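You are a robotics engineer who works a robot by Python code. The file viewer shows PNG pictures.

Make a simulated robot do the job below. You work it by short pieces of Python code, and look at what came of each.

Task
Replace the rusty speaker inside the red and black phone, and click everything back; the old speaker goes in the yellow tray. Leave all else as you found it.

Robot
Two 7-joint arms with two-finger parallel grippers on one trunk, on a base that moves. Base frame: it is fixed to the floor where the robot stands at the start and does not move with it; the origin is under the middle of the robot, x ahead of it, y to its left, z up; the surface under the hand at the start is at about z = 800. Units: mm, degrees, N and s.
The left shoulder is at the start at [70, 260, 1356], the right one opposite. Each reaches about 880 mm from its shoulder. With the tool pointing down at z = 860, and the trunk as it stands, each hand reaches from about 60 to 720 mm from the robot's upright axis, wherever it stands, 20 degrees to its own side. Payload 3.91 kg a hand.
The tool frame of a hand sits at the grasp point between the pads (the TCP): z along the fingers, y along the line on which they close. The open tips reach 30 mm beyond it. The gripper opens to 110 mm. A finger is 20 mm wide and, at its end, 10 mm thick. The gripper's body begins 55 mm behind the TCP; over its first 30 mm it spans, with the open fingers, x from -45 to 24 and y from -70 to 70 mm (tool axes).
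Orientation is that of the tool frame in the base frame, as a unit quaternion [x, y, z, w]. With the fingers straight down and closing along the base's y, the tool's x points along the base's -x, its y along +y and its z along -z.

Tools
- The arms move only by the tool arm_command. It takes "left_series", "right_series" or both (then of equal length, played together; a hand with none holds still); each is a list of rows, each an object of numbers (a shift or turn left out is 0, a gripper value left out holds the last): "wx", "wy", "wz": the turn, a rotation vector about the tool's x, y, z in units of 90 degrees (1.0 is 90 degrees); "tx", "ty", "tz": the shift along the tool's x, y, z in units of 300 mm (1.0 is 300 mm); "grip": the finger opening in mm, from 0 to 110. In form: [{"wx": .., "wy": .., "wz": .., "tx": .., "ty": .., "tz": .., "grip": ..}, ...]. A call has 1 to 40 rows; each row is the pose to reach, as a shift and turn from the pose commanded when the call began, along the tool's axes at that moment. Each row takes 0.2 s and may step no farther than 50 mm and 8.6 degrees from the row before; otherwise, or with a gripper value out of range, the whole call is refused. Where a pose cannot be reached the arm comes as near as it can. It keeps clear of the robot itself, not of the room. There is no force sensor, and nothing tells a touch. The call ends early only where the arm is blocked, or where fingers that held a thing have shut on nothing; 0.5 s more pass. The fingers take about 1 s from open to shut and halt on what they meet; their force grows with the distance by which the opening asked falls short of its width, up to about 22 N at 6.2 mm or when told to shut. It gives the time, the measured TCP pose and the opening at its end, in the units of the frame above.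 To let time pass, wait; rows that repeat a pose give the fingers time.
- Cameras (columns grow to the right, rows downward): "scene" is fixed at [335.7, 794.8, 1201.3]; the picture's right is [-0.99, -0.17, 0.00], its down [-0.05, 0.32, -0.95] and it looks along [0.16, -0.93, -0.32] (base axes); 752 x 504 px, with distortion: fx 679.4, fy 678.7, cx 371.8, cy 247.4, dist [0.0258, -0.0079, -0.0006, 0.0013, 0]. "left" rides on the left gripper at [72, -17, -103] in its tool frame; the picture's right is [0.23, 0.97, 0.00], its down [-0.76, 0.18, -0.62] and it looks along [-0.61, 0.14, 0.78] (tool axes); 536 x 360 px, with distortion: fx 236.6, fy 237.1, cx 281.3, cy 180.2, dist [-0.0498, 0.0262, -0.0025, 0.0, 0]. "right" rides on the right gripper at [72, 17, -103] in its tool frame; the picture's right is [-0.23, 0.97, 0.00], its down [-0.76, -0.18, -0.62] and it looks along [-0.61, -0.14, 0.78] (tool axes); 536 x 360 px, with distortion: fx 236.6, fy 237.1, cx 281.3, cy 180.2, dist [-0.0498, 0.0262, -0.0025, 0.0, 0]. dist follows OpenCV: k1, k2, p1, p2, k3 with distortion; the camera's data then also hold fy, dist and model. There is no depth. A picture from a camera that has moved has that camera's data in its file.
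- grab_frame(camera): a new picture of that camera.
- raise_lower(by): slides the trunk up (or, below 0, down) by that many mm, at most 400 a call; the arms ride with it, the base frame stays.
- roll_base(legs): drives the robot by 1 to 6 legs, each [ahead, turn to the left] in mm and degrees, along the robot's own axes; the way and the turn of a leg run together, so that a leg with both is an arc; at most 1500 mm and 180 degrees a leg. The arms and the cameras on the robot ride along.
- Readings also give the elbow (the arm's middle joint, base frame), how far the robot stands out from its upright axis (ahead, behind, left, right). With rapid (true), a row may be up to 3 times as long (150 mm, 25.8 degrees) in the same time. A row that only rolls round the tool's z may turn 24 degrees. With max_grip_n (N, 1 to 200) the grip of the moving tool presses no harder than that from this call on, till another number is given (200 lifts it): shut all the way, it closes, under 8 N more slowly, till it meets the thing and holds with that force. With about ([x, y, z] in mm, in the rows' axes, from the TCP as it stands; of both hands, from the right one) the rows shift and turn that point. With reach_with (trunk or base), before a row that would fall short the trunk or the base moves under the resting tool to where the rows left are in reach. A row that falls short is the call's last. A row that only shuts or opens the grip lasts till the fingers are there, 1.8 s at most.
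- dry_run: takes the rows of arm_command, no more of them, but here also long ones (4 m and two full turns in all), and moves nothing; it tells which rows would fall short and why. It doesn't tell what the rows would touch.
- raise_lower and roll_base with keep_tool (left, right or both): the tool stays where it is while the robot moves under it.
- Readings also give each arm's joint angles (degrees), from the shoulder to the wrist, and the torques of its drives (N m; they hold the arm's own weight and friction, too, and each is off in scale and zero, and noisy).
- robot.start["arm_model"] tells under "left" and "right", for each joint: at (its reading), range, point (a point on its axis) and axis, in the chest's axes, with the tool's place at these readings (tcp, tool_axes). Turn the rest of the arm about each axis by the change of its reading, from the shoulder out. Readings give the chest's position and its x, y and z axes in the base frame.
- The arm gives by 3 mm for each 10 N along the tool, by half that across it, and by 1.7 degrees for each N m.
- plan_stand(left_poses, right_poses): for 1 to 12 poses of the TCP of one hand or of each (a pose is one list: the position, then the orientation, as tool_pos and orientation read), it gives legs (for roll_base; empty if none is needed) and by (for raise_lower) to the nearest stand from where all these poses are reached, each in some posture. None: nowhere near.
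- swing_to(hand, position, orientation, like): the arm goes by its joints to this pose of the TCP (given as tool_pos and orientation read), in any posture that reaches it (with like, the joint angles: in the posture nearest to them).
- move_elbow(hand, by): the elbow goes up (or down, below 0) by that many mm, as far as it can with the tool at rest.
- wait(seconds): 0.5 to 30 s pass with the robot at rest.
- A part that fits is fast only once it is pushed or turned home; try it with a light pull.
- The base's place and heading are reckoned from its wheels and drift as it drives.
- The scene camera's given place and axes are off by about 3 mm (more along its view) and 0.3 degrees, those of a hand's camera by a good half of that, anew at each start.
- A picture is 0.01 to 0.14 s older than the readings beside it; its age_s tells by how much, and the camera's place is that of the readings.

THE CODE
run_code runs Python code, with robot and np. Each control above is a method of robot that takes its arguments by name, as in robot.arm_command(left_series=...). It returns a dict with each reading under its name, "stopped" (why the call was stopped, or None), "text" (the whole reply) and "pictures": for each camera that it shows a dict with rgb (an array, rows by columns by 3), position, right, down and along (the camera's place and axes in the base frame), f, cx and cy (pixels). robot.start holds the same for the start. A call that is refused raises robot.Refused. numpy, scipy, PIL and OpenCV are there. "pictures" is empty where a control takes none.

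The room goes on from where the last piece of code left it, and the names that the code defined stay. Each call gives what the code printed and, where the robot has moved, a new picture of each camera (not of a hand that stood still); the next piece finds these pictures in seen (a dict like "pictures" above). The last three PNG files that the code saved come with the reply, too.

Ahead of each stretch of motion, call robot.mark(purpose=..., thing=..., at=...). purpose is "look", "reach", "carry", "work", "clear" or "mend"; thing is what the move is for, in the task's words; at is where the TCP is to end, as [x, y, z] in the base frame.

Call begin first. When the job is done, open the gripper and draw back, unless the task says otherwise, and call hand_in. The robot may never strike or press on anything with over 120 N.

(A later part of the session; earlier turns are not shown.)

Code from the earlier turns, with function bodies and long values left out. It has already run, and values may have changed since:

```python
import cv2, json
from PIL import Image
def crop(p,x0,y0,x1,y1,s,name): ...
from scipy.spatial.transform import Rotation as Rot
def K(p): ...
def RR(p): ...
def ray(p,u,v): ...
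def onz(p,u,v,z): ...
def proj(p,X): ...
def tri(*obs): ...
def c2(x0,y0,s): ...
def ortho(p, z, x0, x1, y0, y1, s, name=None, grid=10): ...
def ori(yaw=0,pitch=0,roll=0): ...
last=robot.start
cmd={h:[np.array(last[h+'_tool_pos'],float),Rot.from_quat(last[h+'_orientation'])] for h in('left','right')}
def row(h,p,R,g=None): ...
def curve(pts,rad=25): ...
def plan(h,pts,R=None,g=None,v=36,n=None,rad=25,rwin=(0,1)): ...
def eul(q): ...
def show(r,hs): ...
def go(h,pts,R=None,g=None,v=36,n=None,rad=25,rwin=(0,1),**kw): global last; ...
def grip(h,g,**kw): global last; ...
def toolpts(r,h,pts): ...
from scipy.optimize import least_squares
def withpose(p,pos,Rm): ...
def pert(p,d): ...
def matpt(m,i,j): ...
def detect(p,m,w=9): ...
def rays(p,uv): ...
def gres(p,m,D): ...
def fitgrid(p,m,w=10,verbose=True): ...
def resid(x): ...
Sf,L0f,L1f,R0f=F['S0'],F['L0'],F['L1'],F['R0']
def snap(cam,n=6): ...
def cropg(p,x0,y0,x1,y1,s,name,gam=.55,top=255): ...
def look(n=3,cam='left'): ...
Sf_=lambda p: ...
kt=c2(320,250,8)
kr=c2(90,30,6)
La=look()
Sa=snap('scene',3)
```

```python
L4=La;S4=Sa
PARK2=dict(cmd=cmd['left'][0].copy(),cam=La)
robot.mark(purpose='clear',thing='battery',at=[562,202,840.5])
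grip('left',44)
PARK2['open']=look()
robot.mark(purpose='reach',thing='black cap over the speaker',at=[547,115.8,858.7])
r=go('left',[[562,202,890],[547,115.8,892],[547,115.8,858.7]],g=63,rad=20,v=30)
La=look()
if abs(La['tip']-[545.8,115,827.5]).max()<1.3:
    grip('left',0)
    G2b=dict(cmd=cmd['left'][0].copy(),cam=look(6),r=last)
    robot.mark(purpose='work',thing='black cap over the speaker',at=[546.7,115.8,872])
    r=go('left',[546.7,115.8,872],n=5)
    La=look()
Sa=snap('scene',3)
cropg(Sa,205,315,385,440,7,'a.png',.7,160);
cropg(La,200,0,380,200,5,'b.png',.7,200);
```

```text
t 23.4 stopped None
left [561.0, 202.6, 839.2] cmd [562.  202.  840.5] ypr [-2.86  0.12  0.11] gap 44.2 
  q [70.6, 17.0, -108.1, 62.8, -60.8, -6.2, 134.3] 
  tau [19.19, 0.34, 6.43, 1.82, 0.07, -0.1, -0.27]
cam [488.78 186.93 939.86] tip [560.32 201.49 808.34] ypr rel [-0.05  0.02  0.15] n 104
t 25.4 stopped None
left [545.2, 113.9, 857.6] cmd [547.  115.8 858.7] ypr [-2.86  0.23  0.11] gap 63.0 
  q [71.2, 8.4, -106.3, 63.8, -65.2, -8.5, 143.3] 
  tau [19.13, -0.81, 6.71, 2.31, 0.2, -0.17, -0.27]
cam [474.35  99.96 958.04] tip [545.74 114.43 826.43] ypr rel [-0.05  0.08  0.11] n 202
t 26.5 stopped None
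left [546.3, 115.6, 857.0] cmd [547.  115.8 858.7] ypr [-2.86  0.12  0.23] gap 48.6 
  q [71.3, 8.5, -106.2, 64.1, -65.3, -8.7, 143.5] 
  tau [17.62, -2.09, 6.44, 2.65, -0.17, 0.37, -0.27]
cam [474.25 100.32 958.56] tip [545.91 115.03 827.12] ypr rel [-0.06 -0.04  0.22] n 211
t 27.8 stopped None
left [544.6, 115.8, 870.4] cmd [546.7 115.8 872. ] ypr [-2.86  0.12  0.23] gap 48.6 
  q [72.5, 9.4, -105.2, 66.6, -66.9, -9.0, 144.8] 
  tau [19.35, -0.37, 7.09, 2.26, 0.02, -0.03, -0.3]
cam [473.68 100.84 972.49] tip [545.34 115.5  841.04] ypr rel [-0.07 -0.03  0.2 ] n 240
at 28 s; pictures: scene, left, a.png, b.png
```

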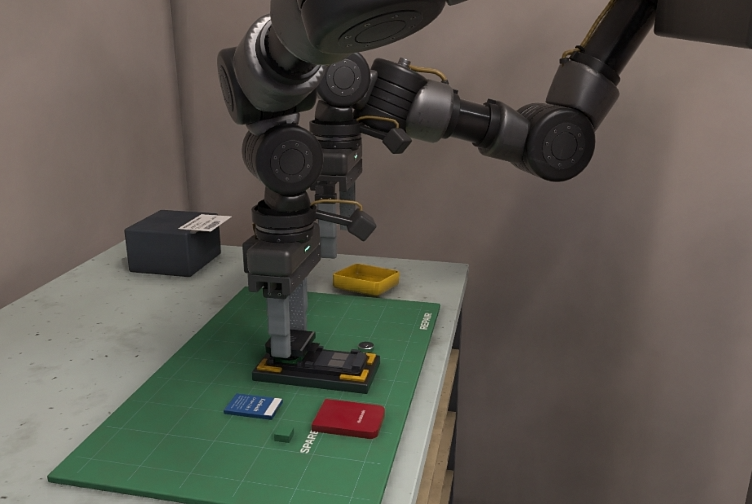

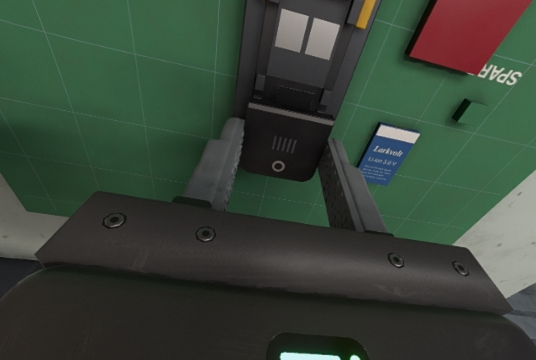

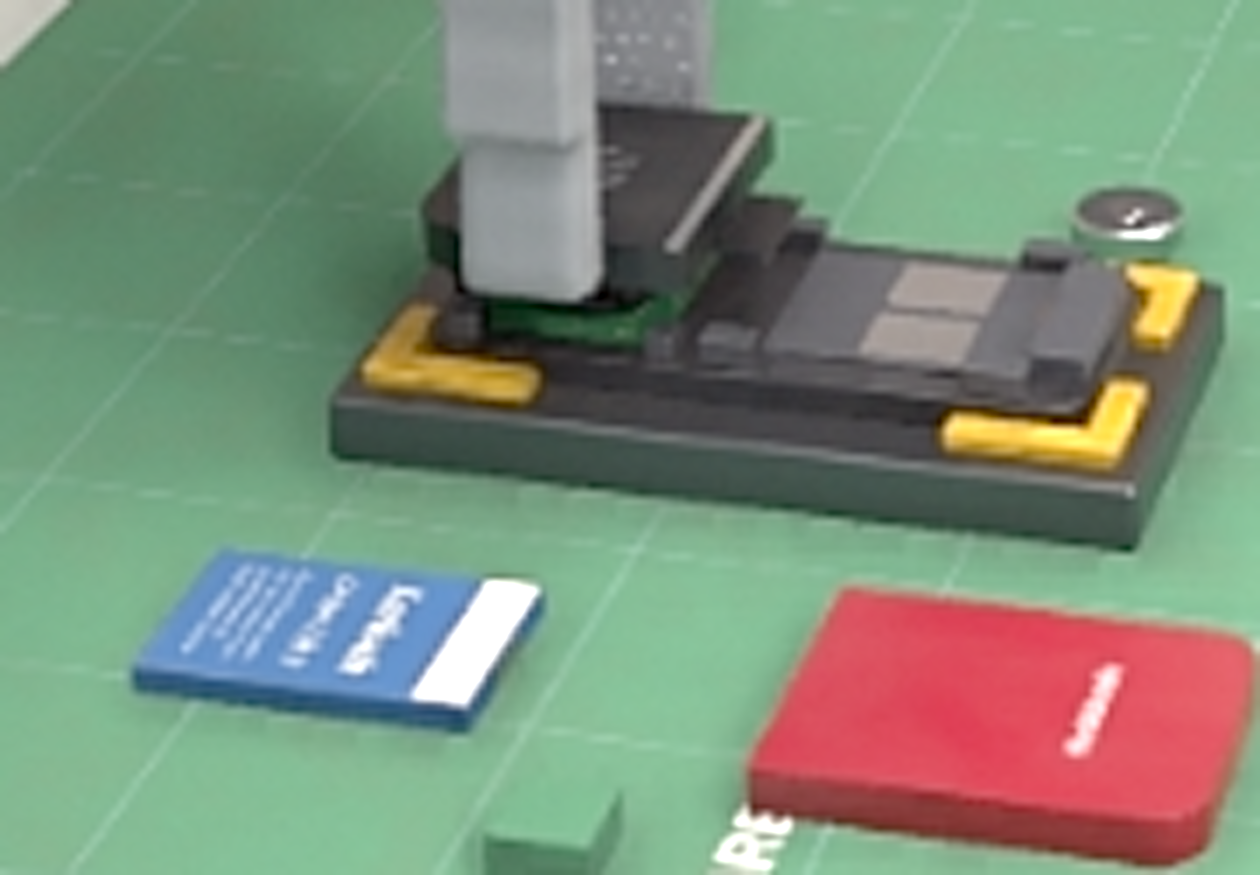

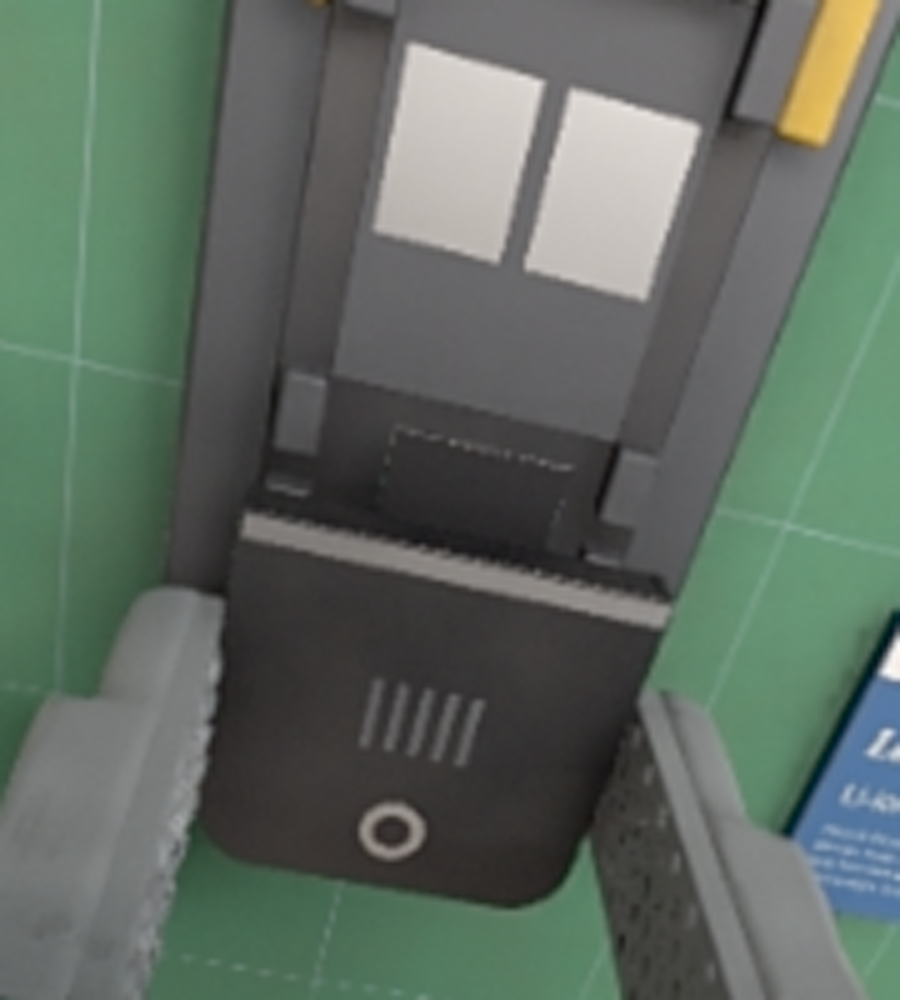

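```python
for yaw in (-3,-18,-35):
    q=list(map(float,ori(yaw).as_quat()))
    print(yaw,robot.plan_stand(left_poses=[[500,-158,842]+q])['text'], robot.dry_run(left_series=[row('left',[545,115,900],ori(-3)),row('left',[500,-158,900],ori(yaw)),row('left',[500,-158,842],ori(yaw))])['text'])
print(robot.dry_run(left_series=[row('left',[545,115,900],ori(-3)),row('left',[545,115,900],ori(-3)),row('left',[500,-158,900],ori(-18)),row('left',[500,-158,842],ori(-18))],
 right_series=[row('right',[470,-380,980],ori(0))]*4)['text'])
print(robot.dry_run(left_series=[row('left',[545,115,900],ori(-3)),row('left',[575,275,890],ori(-3)),row('left',[575,275,840],ori(-3))])['text'])
```

```text
-3 legs: [[0.0, -90.0], [150.0, 0.0], [0.0, 75.0]]
by: 0.0 left hand would fall short: row 2, 3 (row 2: the arm would meet the other arm; short by 197.0 mm and 0.0 degrees; no clear posture reaches the last pose from here; with reach_with the robot looks for a place from which the rows are in reach)
-18 legs: [[0.0, -90.0], [75.0, 0.0], [0.0, 75.0]]
by: -100.0 left hand would fall short: row 2, 3 (row 2: the arm would meet the other arm; short by 197.0 mm and 11.0 degrees; no clear posture reaches the last pose from here; with reach_with the robot looks for a place from which the rows are in reach)
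-35 legs: [[0.0, -90.0], [75.0, 0.0], [0.0, 75.0]]
by: -100.0 left hand would fall short: row 2, 3 (row 2: the arm would meet the other arm; short by 197.0 mm and 23.0 degrees; no clear posture reaches the last pose from here; with reach_with the robot looks for a place from which the rows are in reach)
left hand would fall short: row 3, 4 (row 3: the arm would meet the other arm; short by 176.0 mm and 10.0 degrees; no clear posture reaches the last pose from here; with reach_with the robot looks for a place from which the rows are in reach)
right hand would fall short: row 1, 2, 3, 4 (row 1: the arm would meet the robot's body; short by 308.0 mm and 0.0 degrees; another posture of the arm reaches the last pose; with reach_with the robot looks for a place from which the rows are in reach)
every row is in reach
at 28 s; pictures: scene
```

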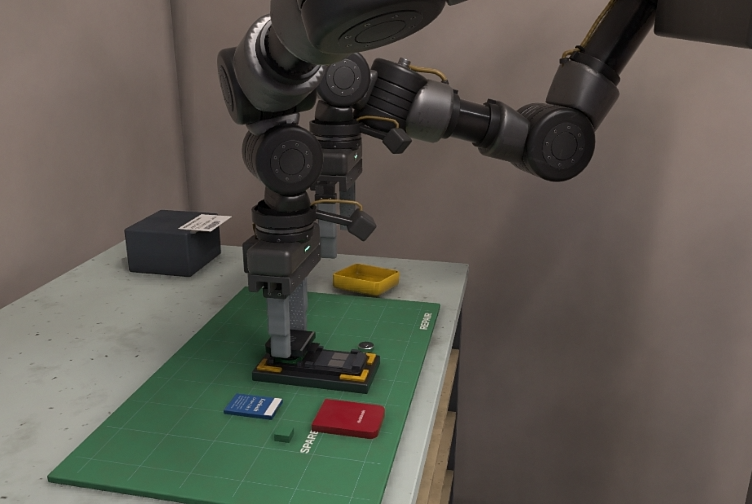

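```python
AM=robot.start['arm_model']
def fk(h,q,dz=0,pts=False):
    m=AM[h]; Rm=np.eye(3); t=np.zeros(3); P_=[]
    for i in range(7):
        p=np.array(m['point'][i]); P_.append(Rm@p+t)
        Ri=Rot.from_rotvec(np.array(m['axis'][i])*np.radians(q[i]-m['at'][i])).as_matrix()
        t=t+Rm@(p-Ri@p); Rm=Rm@Ri
    ch=np.array(last['chest position'])+[0,0,dz]
    if pts: return np.array(P_)+ch
    return Rm@np.array(m['tcp'])+t+ch, Rm@np.array(m['tool_axes']).T
def ik(h,p,R,q0,dz=0):
    rg=np.array(AM[h]['range']); q0=np.clip(q0,rg[:,0]+1.1,rg[:,1]-1.1)
    def f(q):
        a_,b_=fk(h,q,dz); return np.r_[a_-p,(Rot.from_matrix(b_)*R.inv()).as_rotvec(degrees=True)*3,(q-q0)*.01]
    s=least_squares(f,q0,bounds=(rg[:,0]+1,rg[:,1]-1)); return s.x.round(1),round(float(np.linalg.norm(s.fun[:6])),1)
print(last['chest position'],fk('left',last['left_joint angles'])[0],last['left_tool_pos'])
ql=np.array(last['left_joint angles'])
for dz in (0,-60,-120):
  for yaw in (-3,-25,-45):
    print('L',dz,yaw,ik('left',[500,-155,842],ori(yaw),ql,dz))
for dz in (0,-60,-120,-200):
  for yaw in (-3,40,87):
    for q0 in ([70,10,-105,65,-65,-9,-140],[50,10,-60,70,-20,-70,0],last['right_joint angles']):
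        q,e=ik('right',[545,115,857],ori(yaw),np.array(q0,float),dz); print('R',dz,yaw,q,e,fk('right',q,dz,True)[3].round())
```

```text
[-0.1, -0.5, 1355.0] [545.64 114.99 871.66] [544.6, 115.8, 870.4]
L 0 -3 (array([ 41.1, -22. , -43.1,  38.6, -46. , -70.3,  88.6]), 22.9)
L 0 -25 (array([ 41.1, -22. , -43.1,  38.6, -46. , -70.3,  66.6]), 22.9)
L 0 -45 (array([ 41.1, -22. , -43.1,  38.5, -46. , -70.3,  46.6]), 22.9)
L -60 -3 (array([ 57.7, -22. , -65. ,  36.6, -74.6, -45.3, 129.4]), 22.6)
L -60 -25 (array([ 57.7, -22. , -65. ,  36.6, -74.6, -45.3, 107.4]), 22.6)
L -60 -45 (array([ 57.7, -22. , -65. ,  36.6, -74.6, -45.3,  87.4]), 22.6)
L -120 -3 (array([ 73.2, -22. , -89.1,  46. , -78.7, -16.2, 152.6]), 18.7)
L -120 -25 (array([ 73.2, -22. , -89.1,  46. , -78.7, -16.2, 130.6]), 18.7)
L -120 -45 (array([ 73.2, -22. , -89.1,  46. , -78.7, -16.2, 110.6]), 18.7)
R 0 -3 [  80.9  -22.  -144.6   53.1  -30.6   17.1 -171. ] 40.9 [ 405. -102. 1276.]
R 0 -3 [ 45.7 -22.  -34.   31.9 -40.7 -73.4  81.7] 13.0 [ 334. -103. 1133.]
R 0 -3 [ 45.7 -22.  -33.9  31.9 -40.7 -73.4  81.6] 13.0 [ 334. -103. 1133.]
R 0 40 [  89.6  -22.  -146.    72.   -26.7    3.9 -171. ] 128.0 [ 414. -103. 1327.]
R 0 40 [ 45.7 -22.  -34.   31.9 -40.7 -73.4  38.7] 13.0 [ 334. -103. 1133.]
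R 0 40 [ 45.7 -22.  -34.   31.9 -40.7 -73.4  38.7] 13.0 [ 334. -103. 1133.]
R 0 87 [  95.6  -22.  -146.    88.9  -29.   -13.9 -171. ] 250.7 [ 415. -103. 1363.]
R 0 87 [ 45.7 -22.  -34.   31.9 -40.7 -73.4  -8.3] 13.0 [ 334. -103. 1133.]
R 0 87 [ 45.7 -22.  -34.   31.9 -40.7 -73.4  -8.3] 13.0 [ 334. -103. 1133.]
R -60 -3 [  88.3  -22.  -139.4   58.5  -37.    19.1 -171. ] 30.6 [ 412. -100. 1261.]
R -60 -3 [ 54.7 -22.  -36.6  29.9 -67.6 -69.5 108.8] 12.8 [ 365. -102. 1117.]
R -60 -3 [ 54.7 -22.  -36.6  29.9 -67.5 -69.5 108.8] 12.8 [ 365. -102. 1117.]
R -60 40 [  97.8  -22.  -146.    76.3  -23.2    9.8 -171. ] 112.5 [ 414. -103. 1316.]
R -60 40 [ 54.7 -22.  -36.6  29.9 -67.6 -69.5  65.8] 12.8 [ 365. -102. 1117.]
R -60 40 [ 54.7 -22.  -36.6  29.9 -67.5 -69.5  65.8] 12.8 [ 365. -102. 1117.]
R -60 87 [  83.9  -22.  -132.9  105.4  -83.   -59.  -171. ] 232.0 [ 408.  -98. 1238.]
R -60 87 [ 54.7 -22.  -36.6  29.9 -67.6 -69.4  18.8] 12.8 [ 365. -102. 1117.]
R -60 87 [ 54.7 -22.  -36.6  29.9 -67.5 -69.5  18.8] 12.8 [ 365. -102. 1117.]
R -120 -3 [  95.5  -22.  -135.1   62.1  -42.1   22.7 -171. ] 22.3 [ 413.  -99. 1246.]
R -120 -3 [  37.   -22.   -41.7   67.5   23.3 -105.7   26.3] 25.4 [ 295. -100.  975.]
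R -120 -3 [  37.   -22.   -41.7   67.5   23.3 -105.7   26.3] 25.4 [ 295. -100.  975.]
R -120 40 [ 105.9  -22.  -146.    79.3  -19.2   16.5 -171. ] 99.0 [ 408. -103. 1305.]
R -120 40 [  37.   -22.   -41.7   67.5   23.3 -105.7  -16.7] 25.4 [ 295. -100.  975.]
R -120 40 [  37.   -22.   -41.6   67.5   23.3 -105.7  -16.6] 25.4 [ 295. -100.  975.]
R -120 87 [  91.4  -22.  -128.3  110.7  -83.   -53.7 -171. ] 221.8 [ 412.  -97. 1224.]
R -120 87 [ 79.2 -22.  -97.8  38.7 -76.8  -3.6  63.9] 11.2 [ 402.  -91. 1167.]
R -120 87 [  37.   -22.   -41.6   67.5   23.3 -105.7  -63.6] 25.4 [ 295. -100.  975.]
R -200 -3 [ 104.8  -22.  -130.8   64.9  -46.9   29.4 -171. ] 14.5 [ 406.  -97. 1223.]
R -200 -3 [  43.6  -22.   -45.2   71.8   34.4 -114.    19.6] 26.9 [322. -99. 922.]
R -200 -3 [  43.6  -22.   -45.2   71.8   34.4 -114.    19.6] 26.9 [322. -99. 922.]
R -200 40 [ 116.1  -22.  -146.    81.1  -13.7   26.3 -171. ] 83.2 [ 390. -103. 1283.]
R -200 40 [  43.6  -22.   -45.2   71.8   34.4 -114.   -23.4] 26.9 [322. -99. 922.]
R -200 40 [  43.6  -22.   -45.2   71.8   34.4 -114.   -23.4] 26.9 [322. -99. 922.]
R -200 87 [ 101.4  -22.  -122.1  116.3  -83.   -46.3 -171. ] 213.6 [ 407.  -95. 1206.]
R -200 87 [  91.1  -22.  -103.1   46.1  -79.     9.8   72.1] 6.6 [ 409.  -91. 1155.]
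R -200 87 [  43.6  -22.   -45.2   71.8   34.4 -114.   -70.4] 27.0 [322. -99. 922.]
at 28 s; pictures: none, as the robot has not moved
```

```python
for yaw,pit in ((-40,-10),(-40,-14),(-30,-16),(-50,-12)):
    R=ori(yaw,pit); tcp=np.array([503,-160,813])-R.apply([0,0,30])
    print(yaw,pit,tcp,ik('left',tcp,R,ql),ik('left',tcp+[0,10,50],R,ql))
for p,yaw in (([525,-380,935],-25),([525,-380,925],0),([510,-360,920],-25)):
    print(p,yaw,robot.dry_run(right_series=[row('right',p,ori(yaw))])['text'][:150])
R=ori(-40,-14); tcp=np.array([503,-160,813])-R.apply([0,0,30])
print(robot.dry_run(left_series=[row('left',[545,115,900],ori(-3)),row('left',[545,115,900],ori(-3)),row('left',tcp+[0,5,50],R),row('left',tcp,R)],
 right_series=[row('right',[525,-380,935],ori(-25))]*4)['text'])
print([onz(Sf,*uv,806).round() for uv in ((188,276),(128,270),(221,252),(469,264))])
```

```text
-40 -10 [ 499.01 -156.65  842.54] (array([ 45.1, -22. , -53.8,  35.8, -48.7, -60.1,  61.8]), 0.1) (array([  70.1,  -22. , -105.6,   47.1,  -62.9,  -13.1,  118.6]), 0.0)
-40 -14 [ 497.44 -155.33  842.11] (array([  61. ,  -22. , -100.8,   39.8,  -55.3,  -21.9,  106.4]), 0.0) (array([  73.2,  -19.6, -112.6,   56.5,  -56.3,  -12.8,  126.8]), 0.0)
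-30 -16 [ 495.84 -155.87  841.84] (array([  61.5,  -22. , -104. ,   43. ,  -54.3,  -24.5,  120.3]), 0.0) (array([  71.9,  -19.6, -110.7,   57.8,  -57.9,  -18.9,  136.7]), 0.0)
-50 -12 [ 498.99 -155.22  842.34] (array([ 56. , -22. , -82.8,  33.3, -57.7, -31.8,  80.2]), 0.1) (array([  74.4,  -20.6, -115.2,   54.1,  -55.1,   -6.3,  117.1]), 0.0)
[525, -380, 935] -25 right hand would fall short: row 1 (row 1: joint 6 at its end (1 is at the shoulder); short by 265.0 mm and 21.0 degrees; another posture of the arm r
[525, -380, 925] 0 right hand would fall short: row 1 (row 1: the arm would meet the robot's body; short by 287.0 mm and 0.0 degrees; another posture of the arm reaches 
[510, -360, 920] -25 right hand would fall short: row 1 (row 1: joint 6 at its end (1 is at the shoulder); short by 237.0 mm and 20.0 degrees; another posture of the arm r
left hand would fall short: row 3, 4 (row 3: the arm would meet the other arm; short by 94.0 mm and 14.0 degrees; the last pose is in reach with the trunk moved by -300.0 mm; with reach_with the robot looks for a place from which the rows are in reach)
right hand would fall short: row 1, 2, 3, 4 (row 1: joint 6 at its end (1 is at the shoulder); short by 265.0 mm and 21.0 degrees; another posture of the arm reaches the last pose; with reach_with the robot looks for a place from which the rows are in reach)
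[array([ 790., -150.,  806.]), array([ 897., -159.,  806.]), array([ 781., -268.,  806.]), array([ 351., -281.,  806.])]
at 28 s; pictures: scene
```

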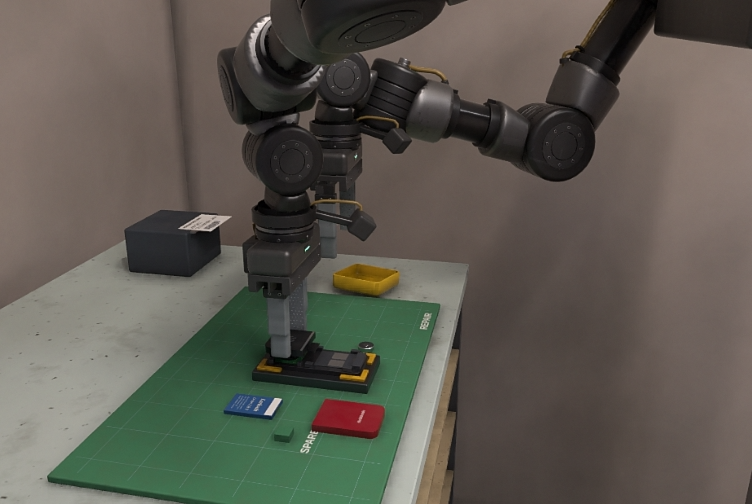

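```python
for p,yaw,pit in (([560,-400,950],-20,-20),([560,-400,950],-35,-25),([560,-400,950],0,-25),([520,-420,950],-40,-30)):
    print(p,yaw,pit,robot.dry_run(right_series=[row('right',p,ori(yaw,pit))])['text'][:150])
R=ori(-35,-15); tcp=np.array([503,-160,813])-R.apply([0,0,30])
print(robot.dry_run(left_series=[row('left',[545,115,900],ori(-3)),row('left',[545,115,900],ori(-3)),row('left',tcp+[0,5,50],R),row('left',tcp,R)],
 right_series=[row('right',[560,-400,950],ori(-35,-25))]*4)['text'])
```

```text
[560, -400, 950] -20 -20 every row is in reach
[560, -400, 950] -35 -25 every row is in reach
[560, -400, 950] 0 -25 right hand would fall short: row 1 (row 1: the arm would meet the robot's body; short by 271.0 mm and 20.0 degrees; another posture of the arm reaches
[520, -420, 950] -40 -30 every row is in reach
every row is in reach
at 28 s; pictures: scene
```

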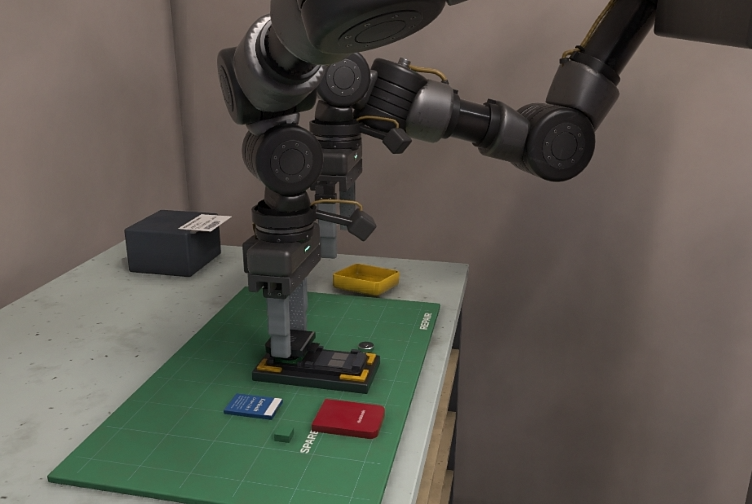

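```python
w=[onz(L0f,*uv,0) for uv in ((422,187),(500,205))]; print(w)
o,d=ray(Sf,183,100); print('corner',o+d*(w[0][0]-o[0])/d[0])
robot.mark(purpose='carry',thing='black cap',at=[578,275,840.9])
r=go('left',[[547,119,893],[578,275,890],[578,275,840.9]],rad=22,v=34)
La=look();Sa=snap('scene',6)
cropg(Sa,245,325,385,400,10,'a.png',.7,160);
cropg(La,0,0,200,160,6,'b.png',.7,200);
```

```text
[array([1133.53, 1389.68,    0.  ]), array([1156.37, 1988.75,    0.  ])]
corner [1133.53 -932.23  981.67]
t 30.2 stopped None
left [578.3, 273.6, 840.7] cmd [578.  275.  840.9] ypr [-2.98  0.12  0.23] gap 48.6 
  q [71.4, 22.5, -109.5, 59.0, -58.8, -1.8, 126.1] 
  tau [19.52, 1.56, 6.1, 1.52, 0.17, -0.17, -0.25]
cam [506.06 258.88 942.23] tip [577.32 273.67 810.58] ypr rel [-0.06  0.14  0.25] n 102
at 30 s; pictures: scene, left, a.png, b.png
```

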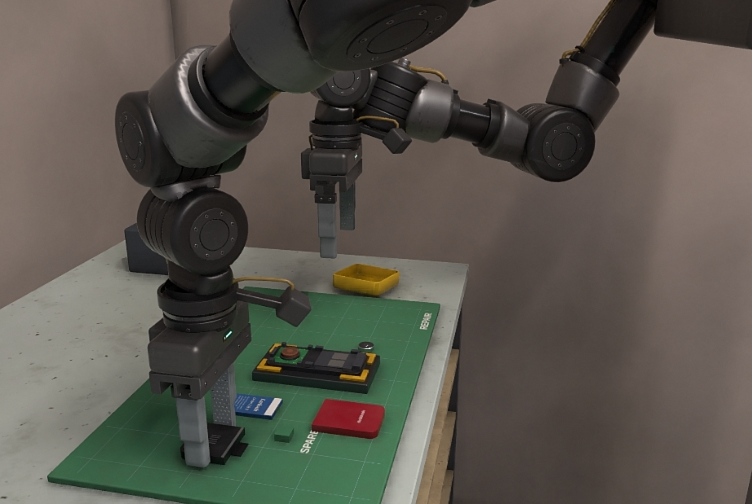

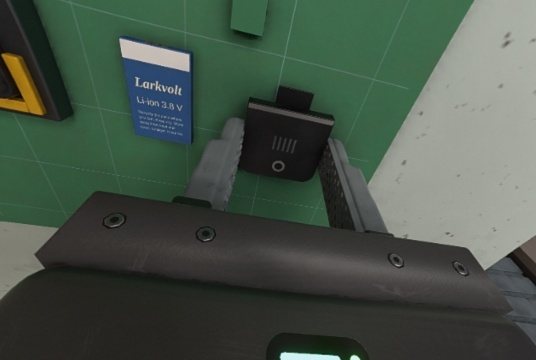

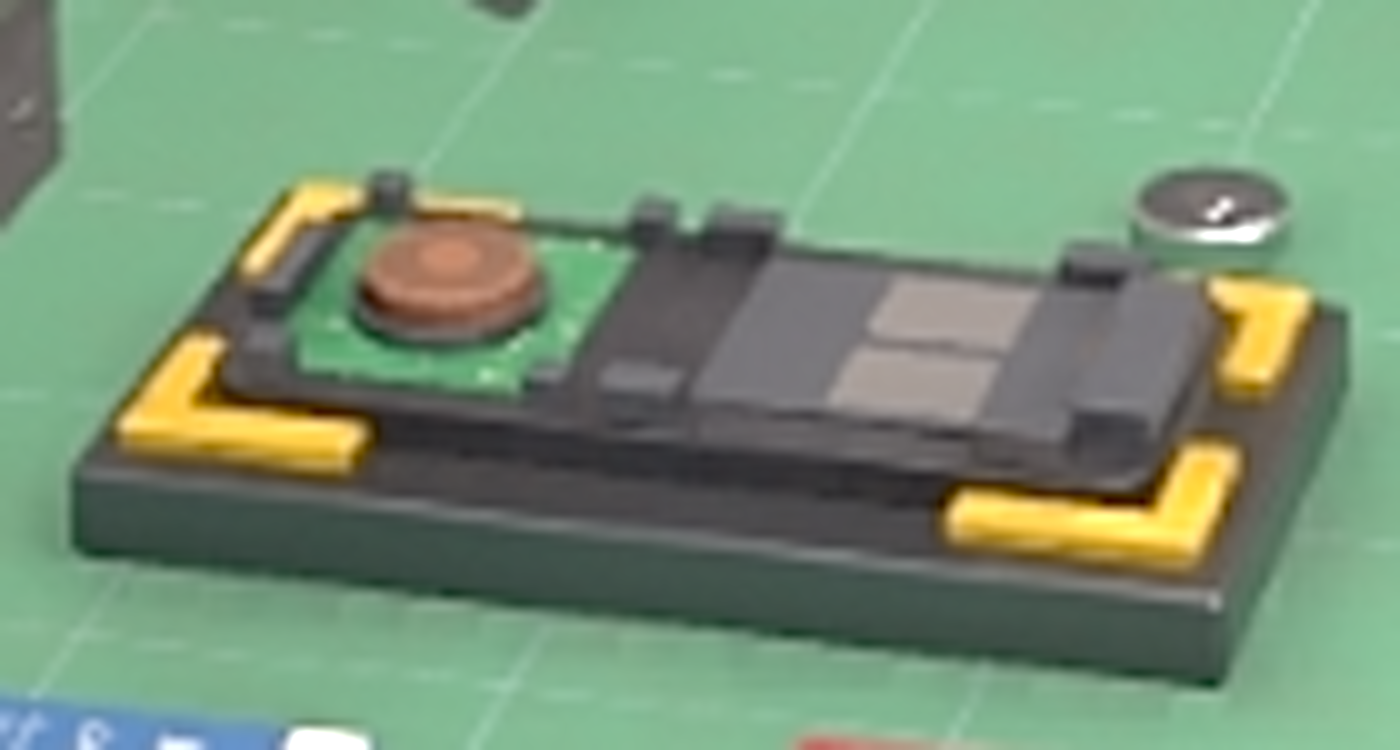

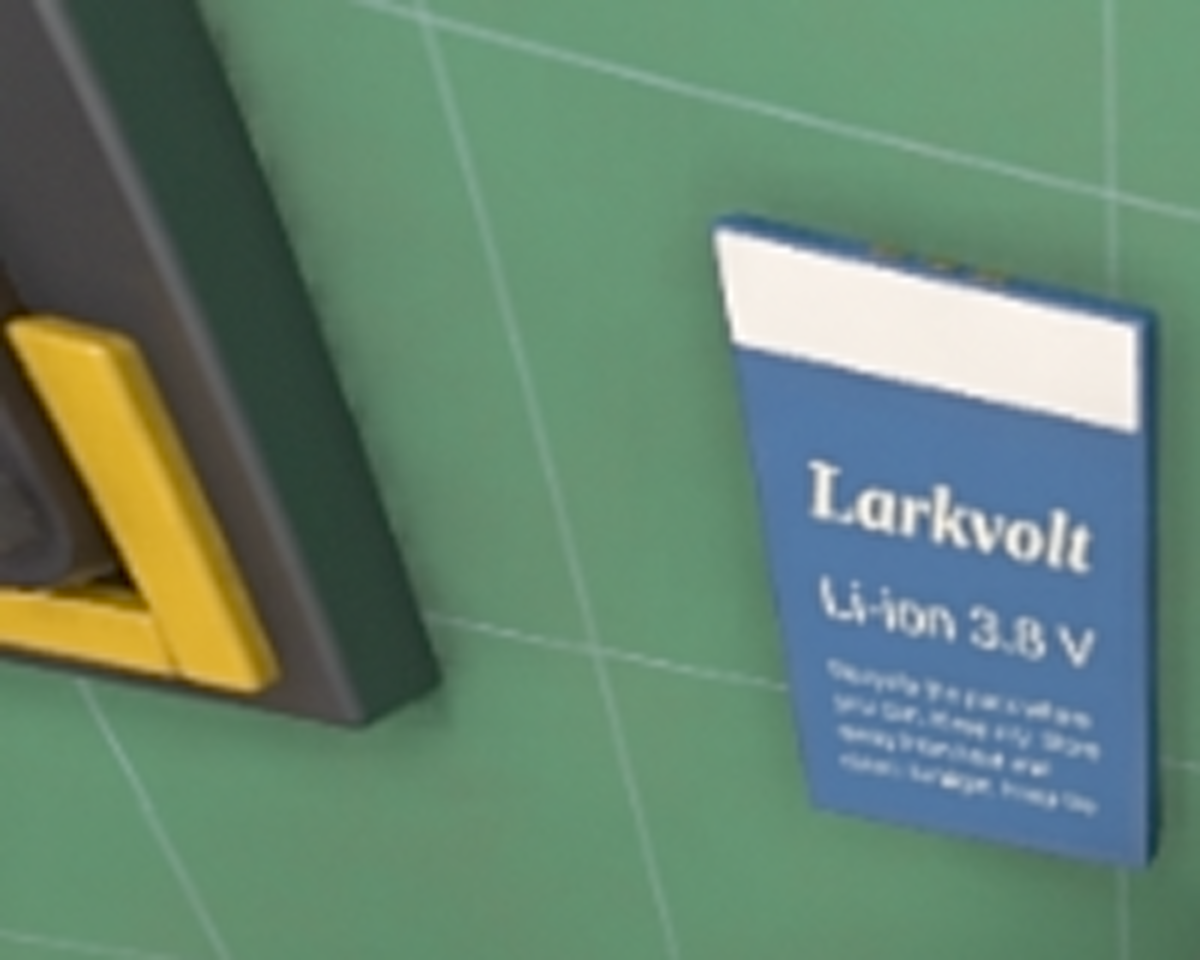

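```python
S5=Sa;L5=La
k10=c2(245,325,10)
print(onz(Sf,*k10(451,261),832))
r=robot.arm_command(left_series=[row('left',[578,275,839.8],ori(-3))]); cmd['left'][0]=np.array([578,275,839.8])
PARK3=dict(cmd=cmd['left'][0].copy(),cam=look())
robot.mark(purpose='clear',thing='black cap',at=[578,275,839.8])
grip('left',60)
PARK3['open']=look()
robot.mark(purpose='reach',thing='rusty speaker',at=[546,115.8,876])
n=14
rl,el=plan('left',[[578,275,895],[546,115.8,897],[546,115.8,876]],n=n,rad=22)
for i in range(4,n): rl[i]['grip']=32.
rr,er=plan('right',[560,-400,950],ori(-35,-25),n=n)
d=robot.dry_run(left_series=rl,right_series=rr)['text']; print(d)
if d.startswith('every'):
    r=robot.arm_command(left_series=rl,right_series=rr); last=r; cmd['left']=el; cmd['right']=er; show(r,['left','right'])
    La=look(8);Sa=snap('scene',3)
    cropg(La,230,60,350,170,9,'b.png',.7,200);
    ortho(La,832,515,575,85,145,14,'c.png',5);
```

```text
[545.69 114.52 832.  ]
cam [506.1  259.48 941.06] tip [577.45 274.34 809.47] ypr rel [-0.03  0.1   0.27] n 100
t 31.5 stopped None
left [578.3, 274.7, 838.6] cmd [578.  275.  839.8] ypr [-2.86  0.12  0.11] gap 59.3 
  q [71.3, 22.5, -109.6, 58.6, -58.6, -1.7, 125.8] 
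  tau [19.33, 1.13, 6.06, 1.43, 0.07, -0.12, -0.25]
cam [506.37 259.91 940.66] tip [577.64 274.68 809.02] ypr rel [-0.03  0.13  0.22] n 94
every row is in reach
t 34.7 stopped None
left [545.0, 114.7, 875.1] cmd [546.  115.8 876. ] ypr [-2.86  0.12  0.11] gap 31.7 
  q [72.3, 9.5, -104.2, 66.8, -67.7, -9.4, 144.7] 
  tau [19.43, -0.31, 7.06, 2.44, 0.16, -0.16, -0.25]
right [558.6, -399.5, 949.7] cmd [ 560. -400.  950.] ypr [-35.04 -24.74  -0.07] gap 109.9 
  q [16.3, 14.1, 0.8, 100.1, 1.9, -95.7, 30.8] 
  tau [10.52, 5.2, 2.88, 7.11, 0.11, 0.44, 0.0]
cam [473.93  99.99 975.72] tip [545.39 114.61 844.16] ypr rel [-0.07  0.05  0.18] n 233
at 35 s; pictures: scene, right, left, b.png, c.png
```

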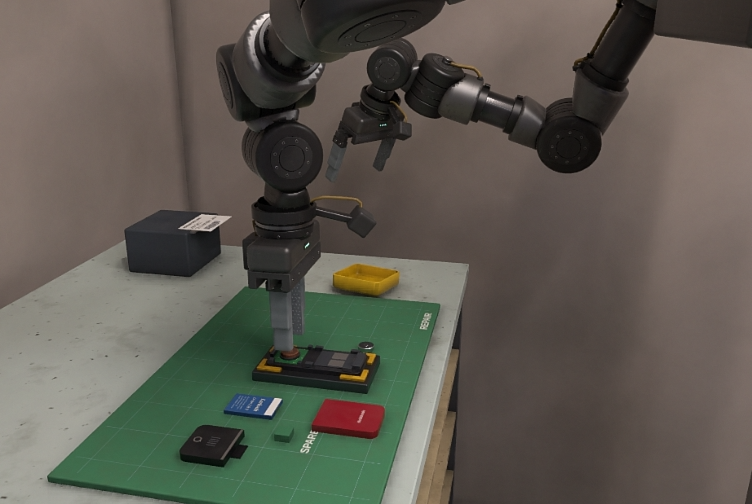

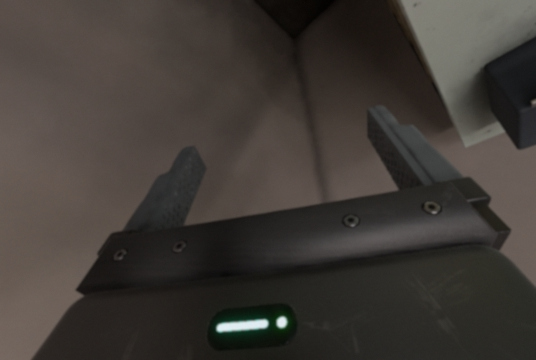

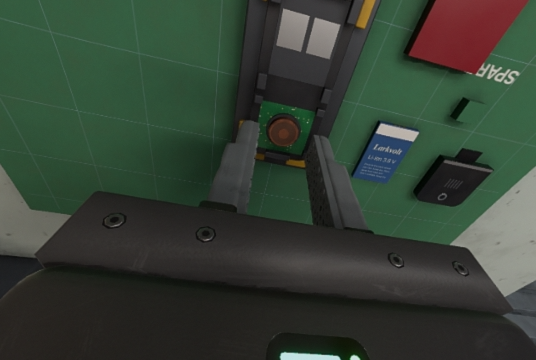

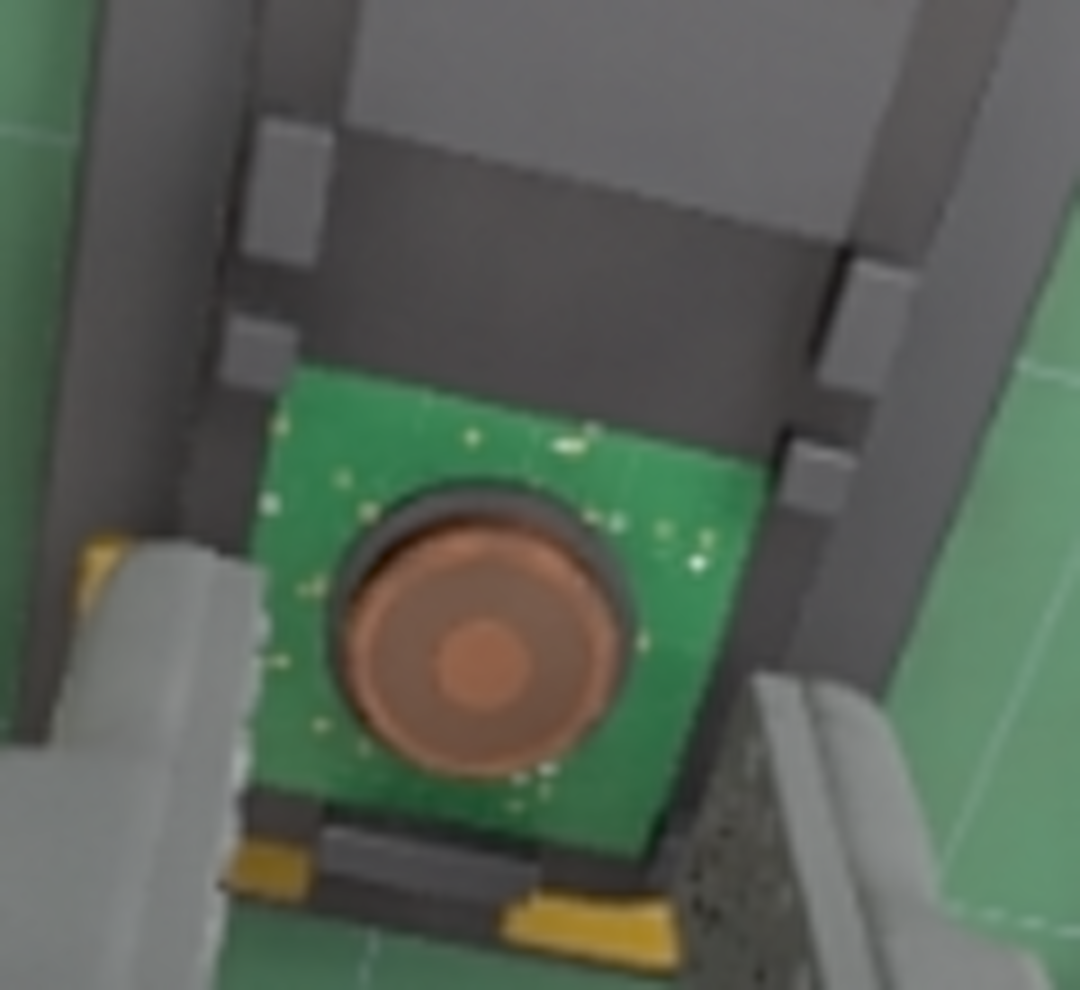

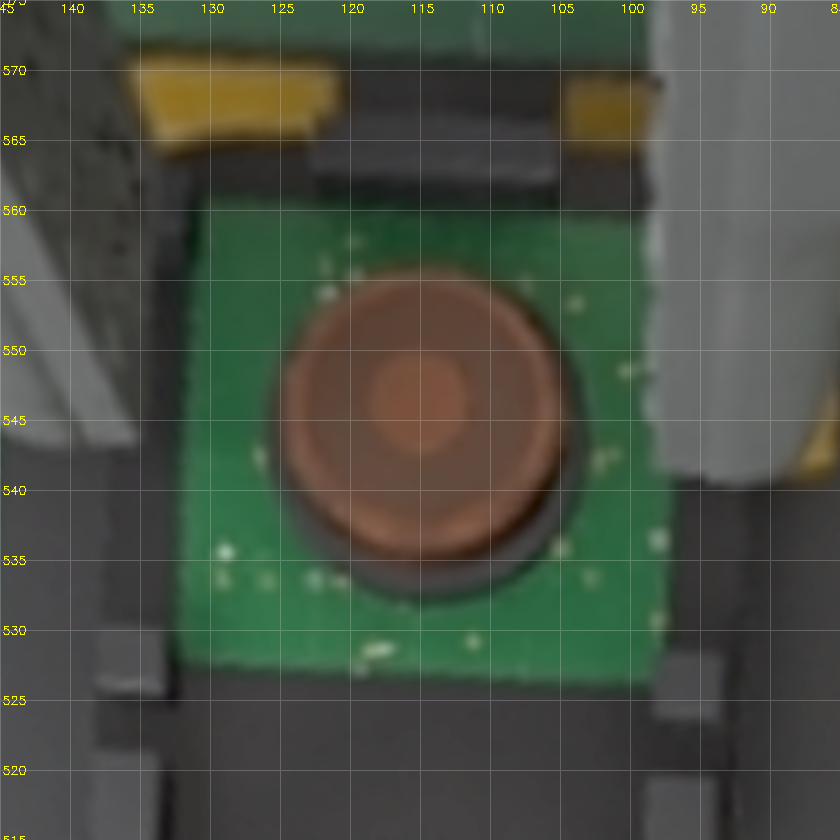

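```python
L6=La; S6=snap('scene',10)
k9=c2(230,60,9)
print('top',tri((Sf,*k10(451,261)),(L6,*k9(484,663))))
def overlay(p,pose,box,s,curves,name,gam=.7,top=200):
    im=cropg(p,*box,s,None,gam,top).copy()
    for cv_,col in curves:
        uv=(proj(pose,cv_)-box[:2]+.5)*s-.5
        for u in uv: cv2.circle(im,(int(round(u[0])),int(round(u[1]))),1,col,-1)
    if name: Image.fromarray(im).save(name)
    return im
def circ(c_,r_,n=48):
    t=np.linspace(0,2*np.pi,n,endpoint=False); return np.array(c_)+np.c_[r_*np.cos(t),r_*np.sin(t),0*t]
ex=np.array([np.cos(np.radians(-2.8)),np.sin(np.radians(-2.8)),0]);ey=np.array([-ex[1],ex[0],0])
def seg(A,B,n=12): return np.linspace(A,B,n)
t=L6['tip']; h=31.7/2
cur=[(circ([545.8,115,832.3],10),(255,255,0)),(circ([545.8,115,828.6],12),(0,255,255))]
cur+=[(seg(t+ey*y-ex*10,t+ey*y+ex*10),(255,0,255)) for y in (-h,h,h+10)]
overlay(S6,Sf,(262,315,322,370),18,cur,'a.png');
overlay(L6,L6,(235,100,335,165),12,cur,'b.png');
```

```text
top (array([545.7, 115.1, 832.4]), [0.2, 0.2])
at 35 s; pictures: a.png, b.png
```

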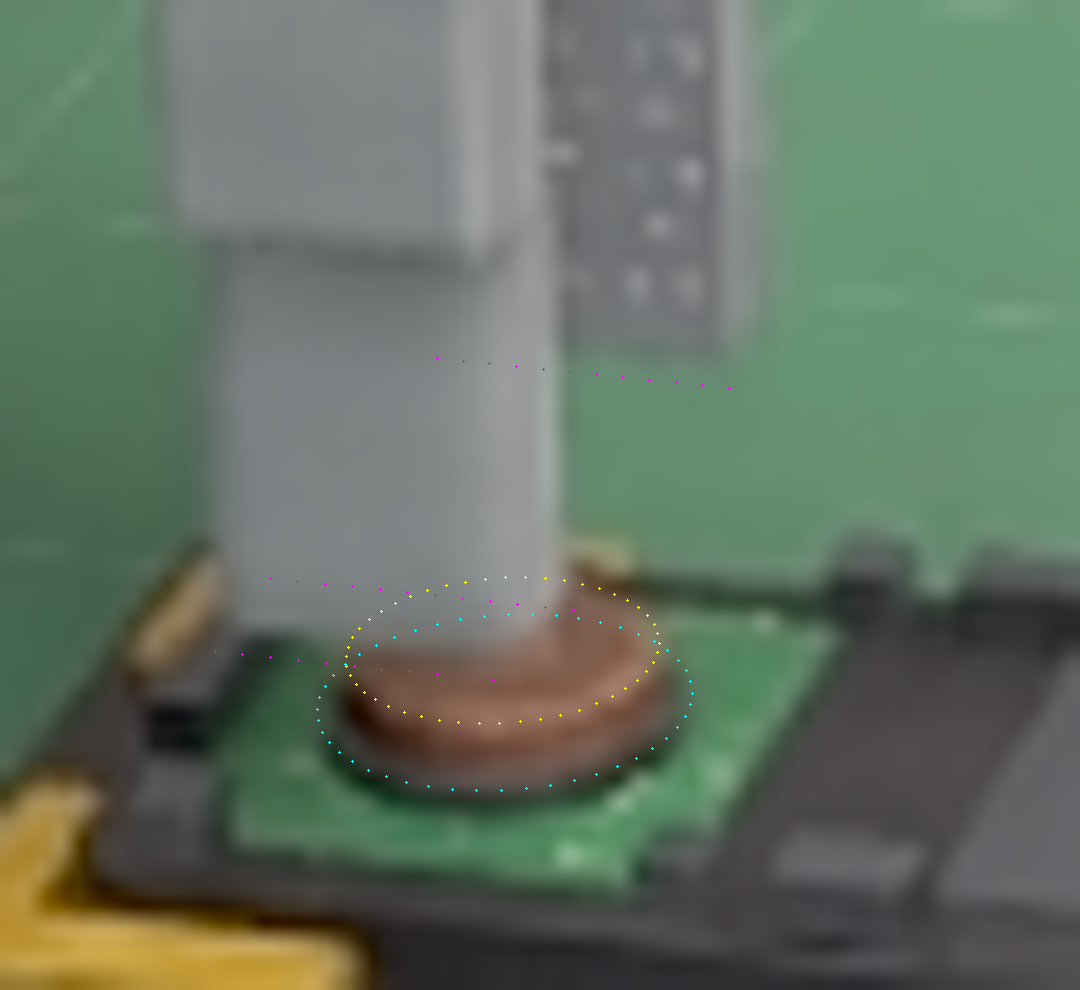

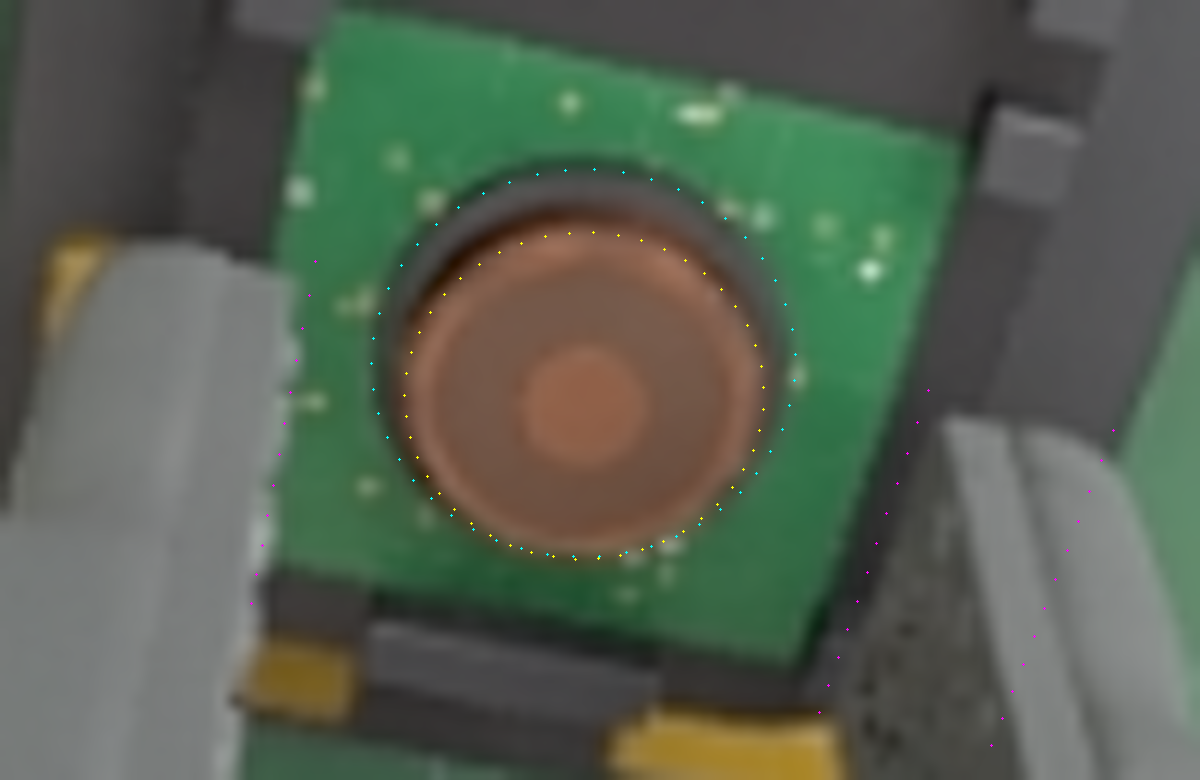

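```python
robot.mark(purpose='reach',thing='rusty speaker',at=[546.3,116,859.3])
r=go('left',[546.3,116,859.3],n=4)
La=look()
if abs(La['tip']-[545.6,115,827.8]).max()<.8:
    grip('left',0)
    La=look(6); G4=dict(cmd=cmd['left'][0].copy(),cam=La,r=last)
Sa=snap('scene',4)
cropg(Sa,255,320,335,385,14,'a.png',.7,160);
cropg(La,230,90,350,190,9,'b.png',.7,200);
```

```text
t 35.7 stopped None
left [544.9, 114.6, 858.5] cmd [546.3 116.  859.3] ypr [-2.98  0.12  0.23] gap 31.7 
  q [70.8, 8.8, -104.9, 64.0, -66.0, -9.5, 142.7] 
  tau [19.07, -1.15, 6.64, 2.36, 0.16, -0.19, -0.3]
cam [473.94 101.07 959.21] tip [545.52 115.62 827.7 ] ypr rel [-0.11  0.01  0.17] n 200
t 36.5 stopped None
left [544.9, 116.3, 858.1] cmd [546.3 116.  859.3] ypr [-2.98  0.12  0.23] gap 18.5 
  q [70.7, 8.9, -104.9, 64.2, -66.0, -9.6, 142.9] 
  tau [19.18, -0.62, 6.74, 2.22, 0.1, -0.09, -0.28]
cam [473.02 100.7  959.1 ] tip [544.61 115.23 827.61] ypr rel [-0.12  0.    0.17] n 192
at 37 s; pictures: scene, left, a.png, b.png
```

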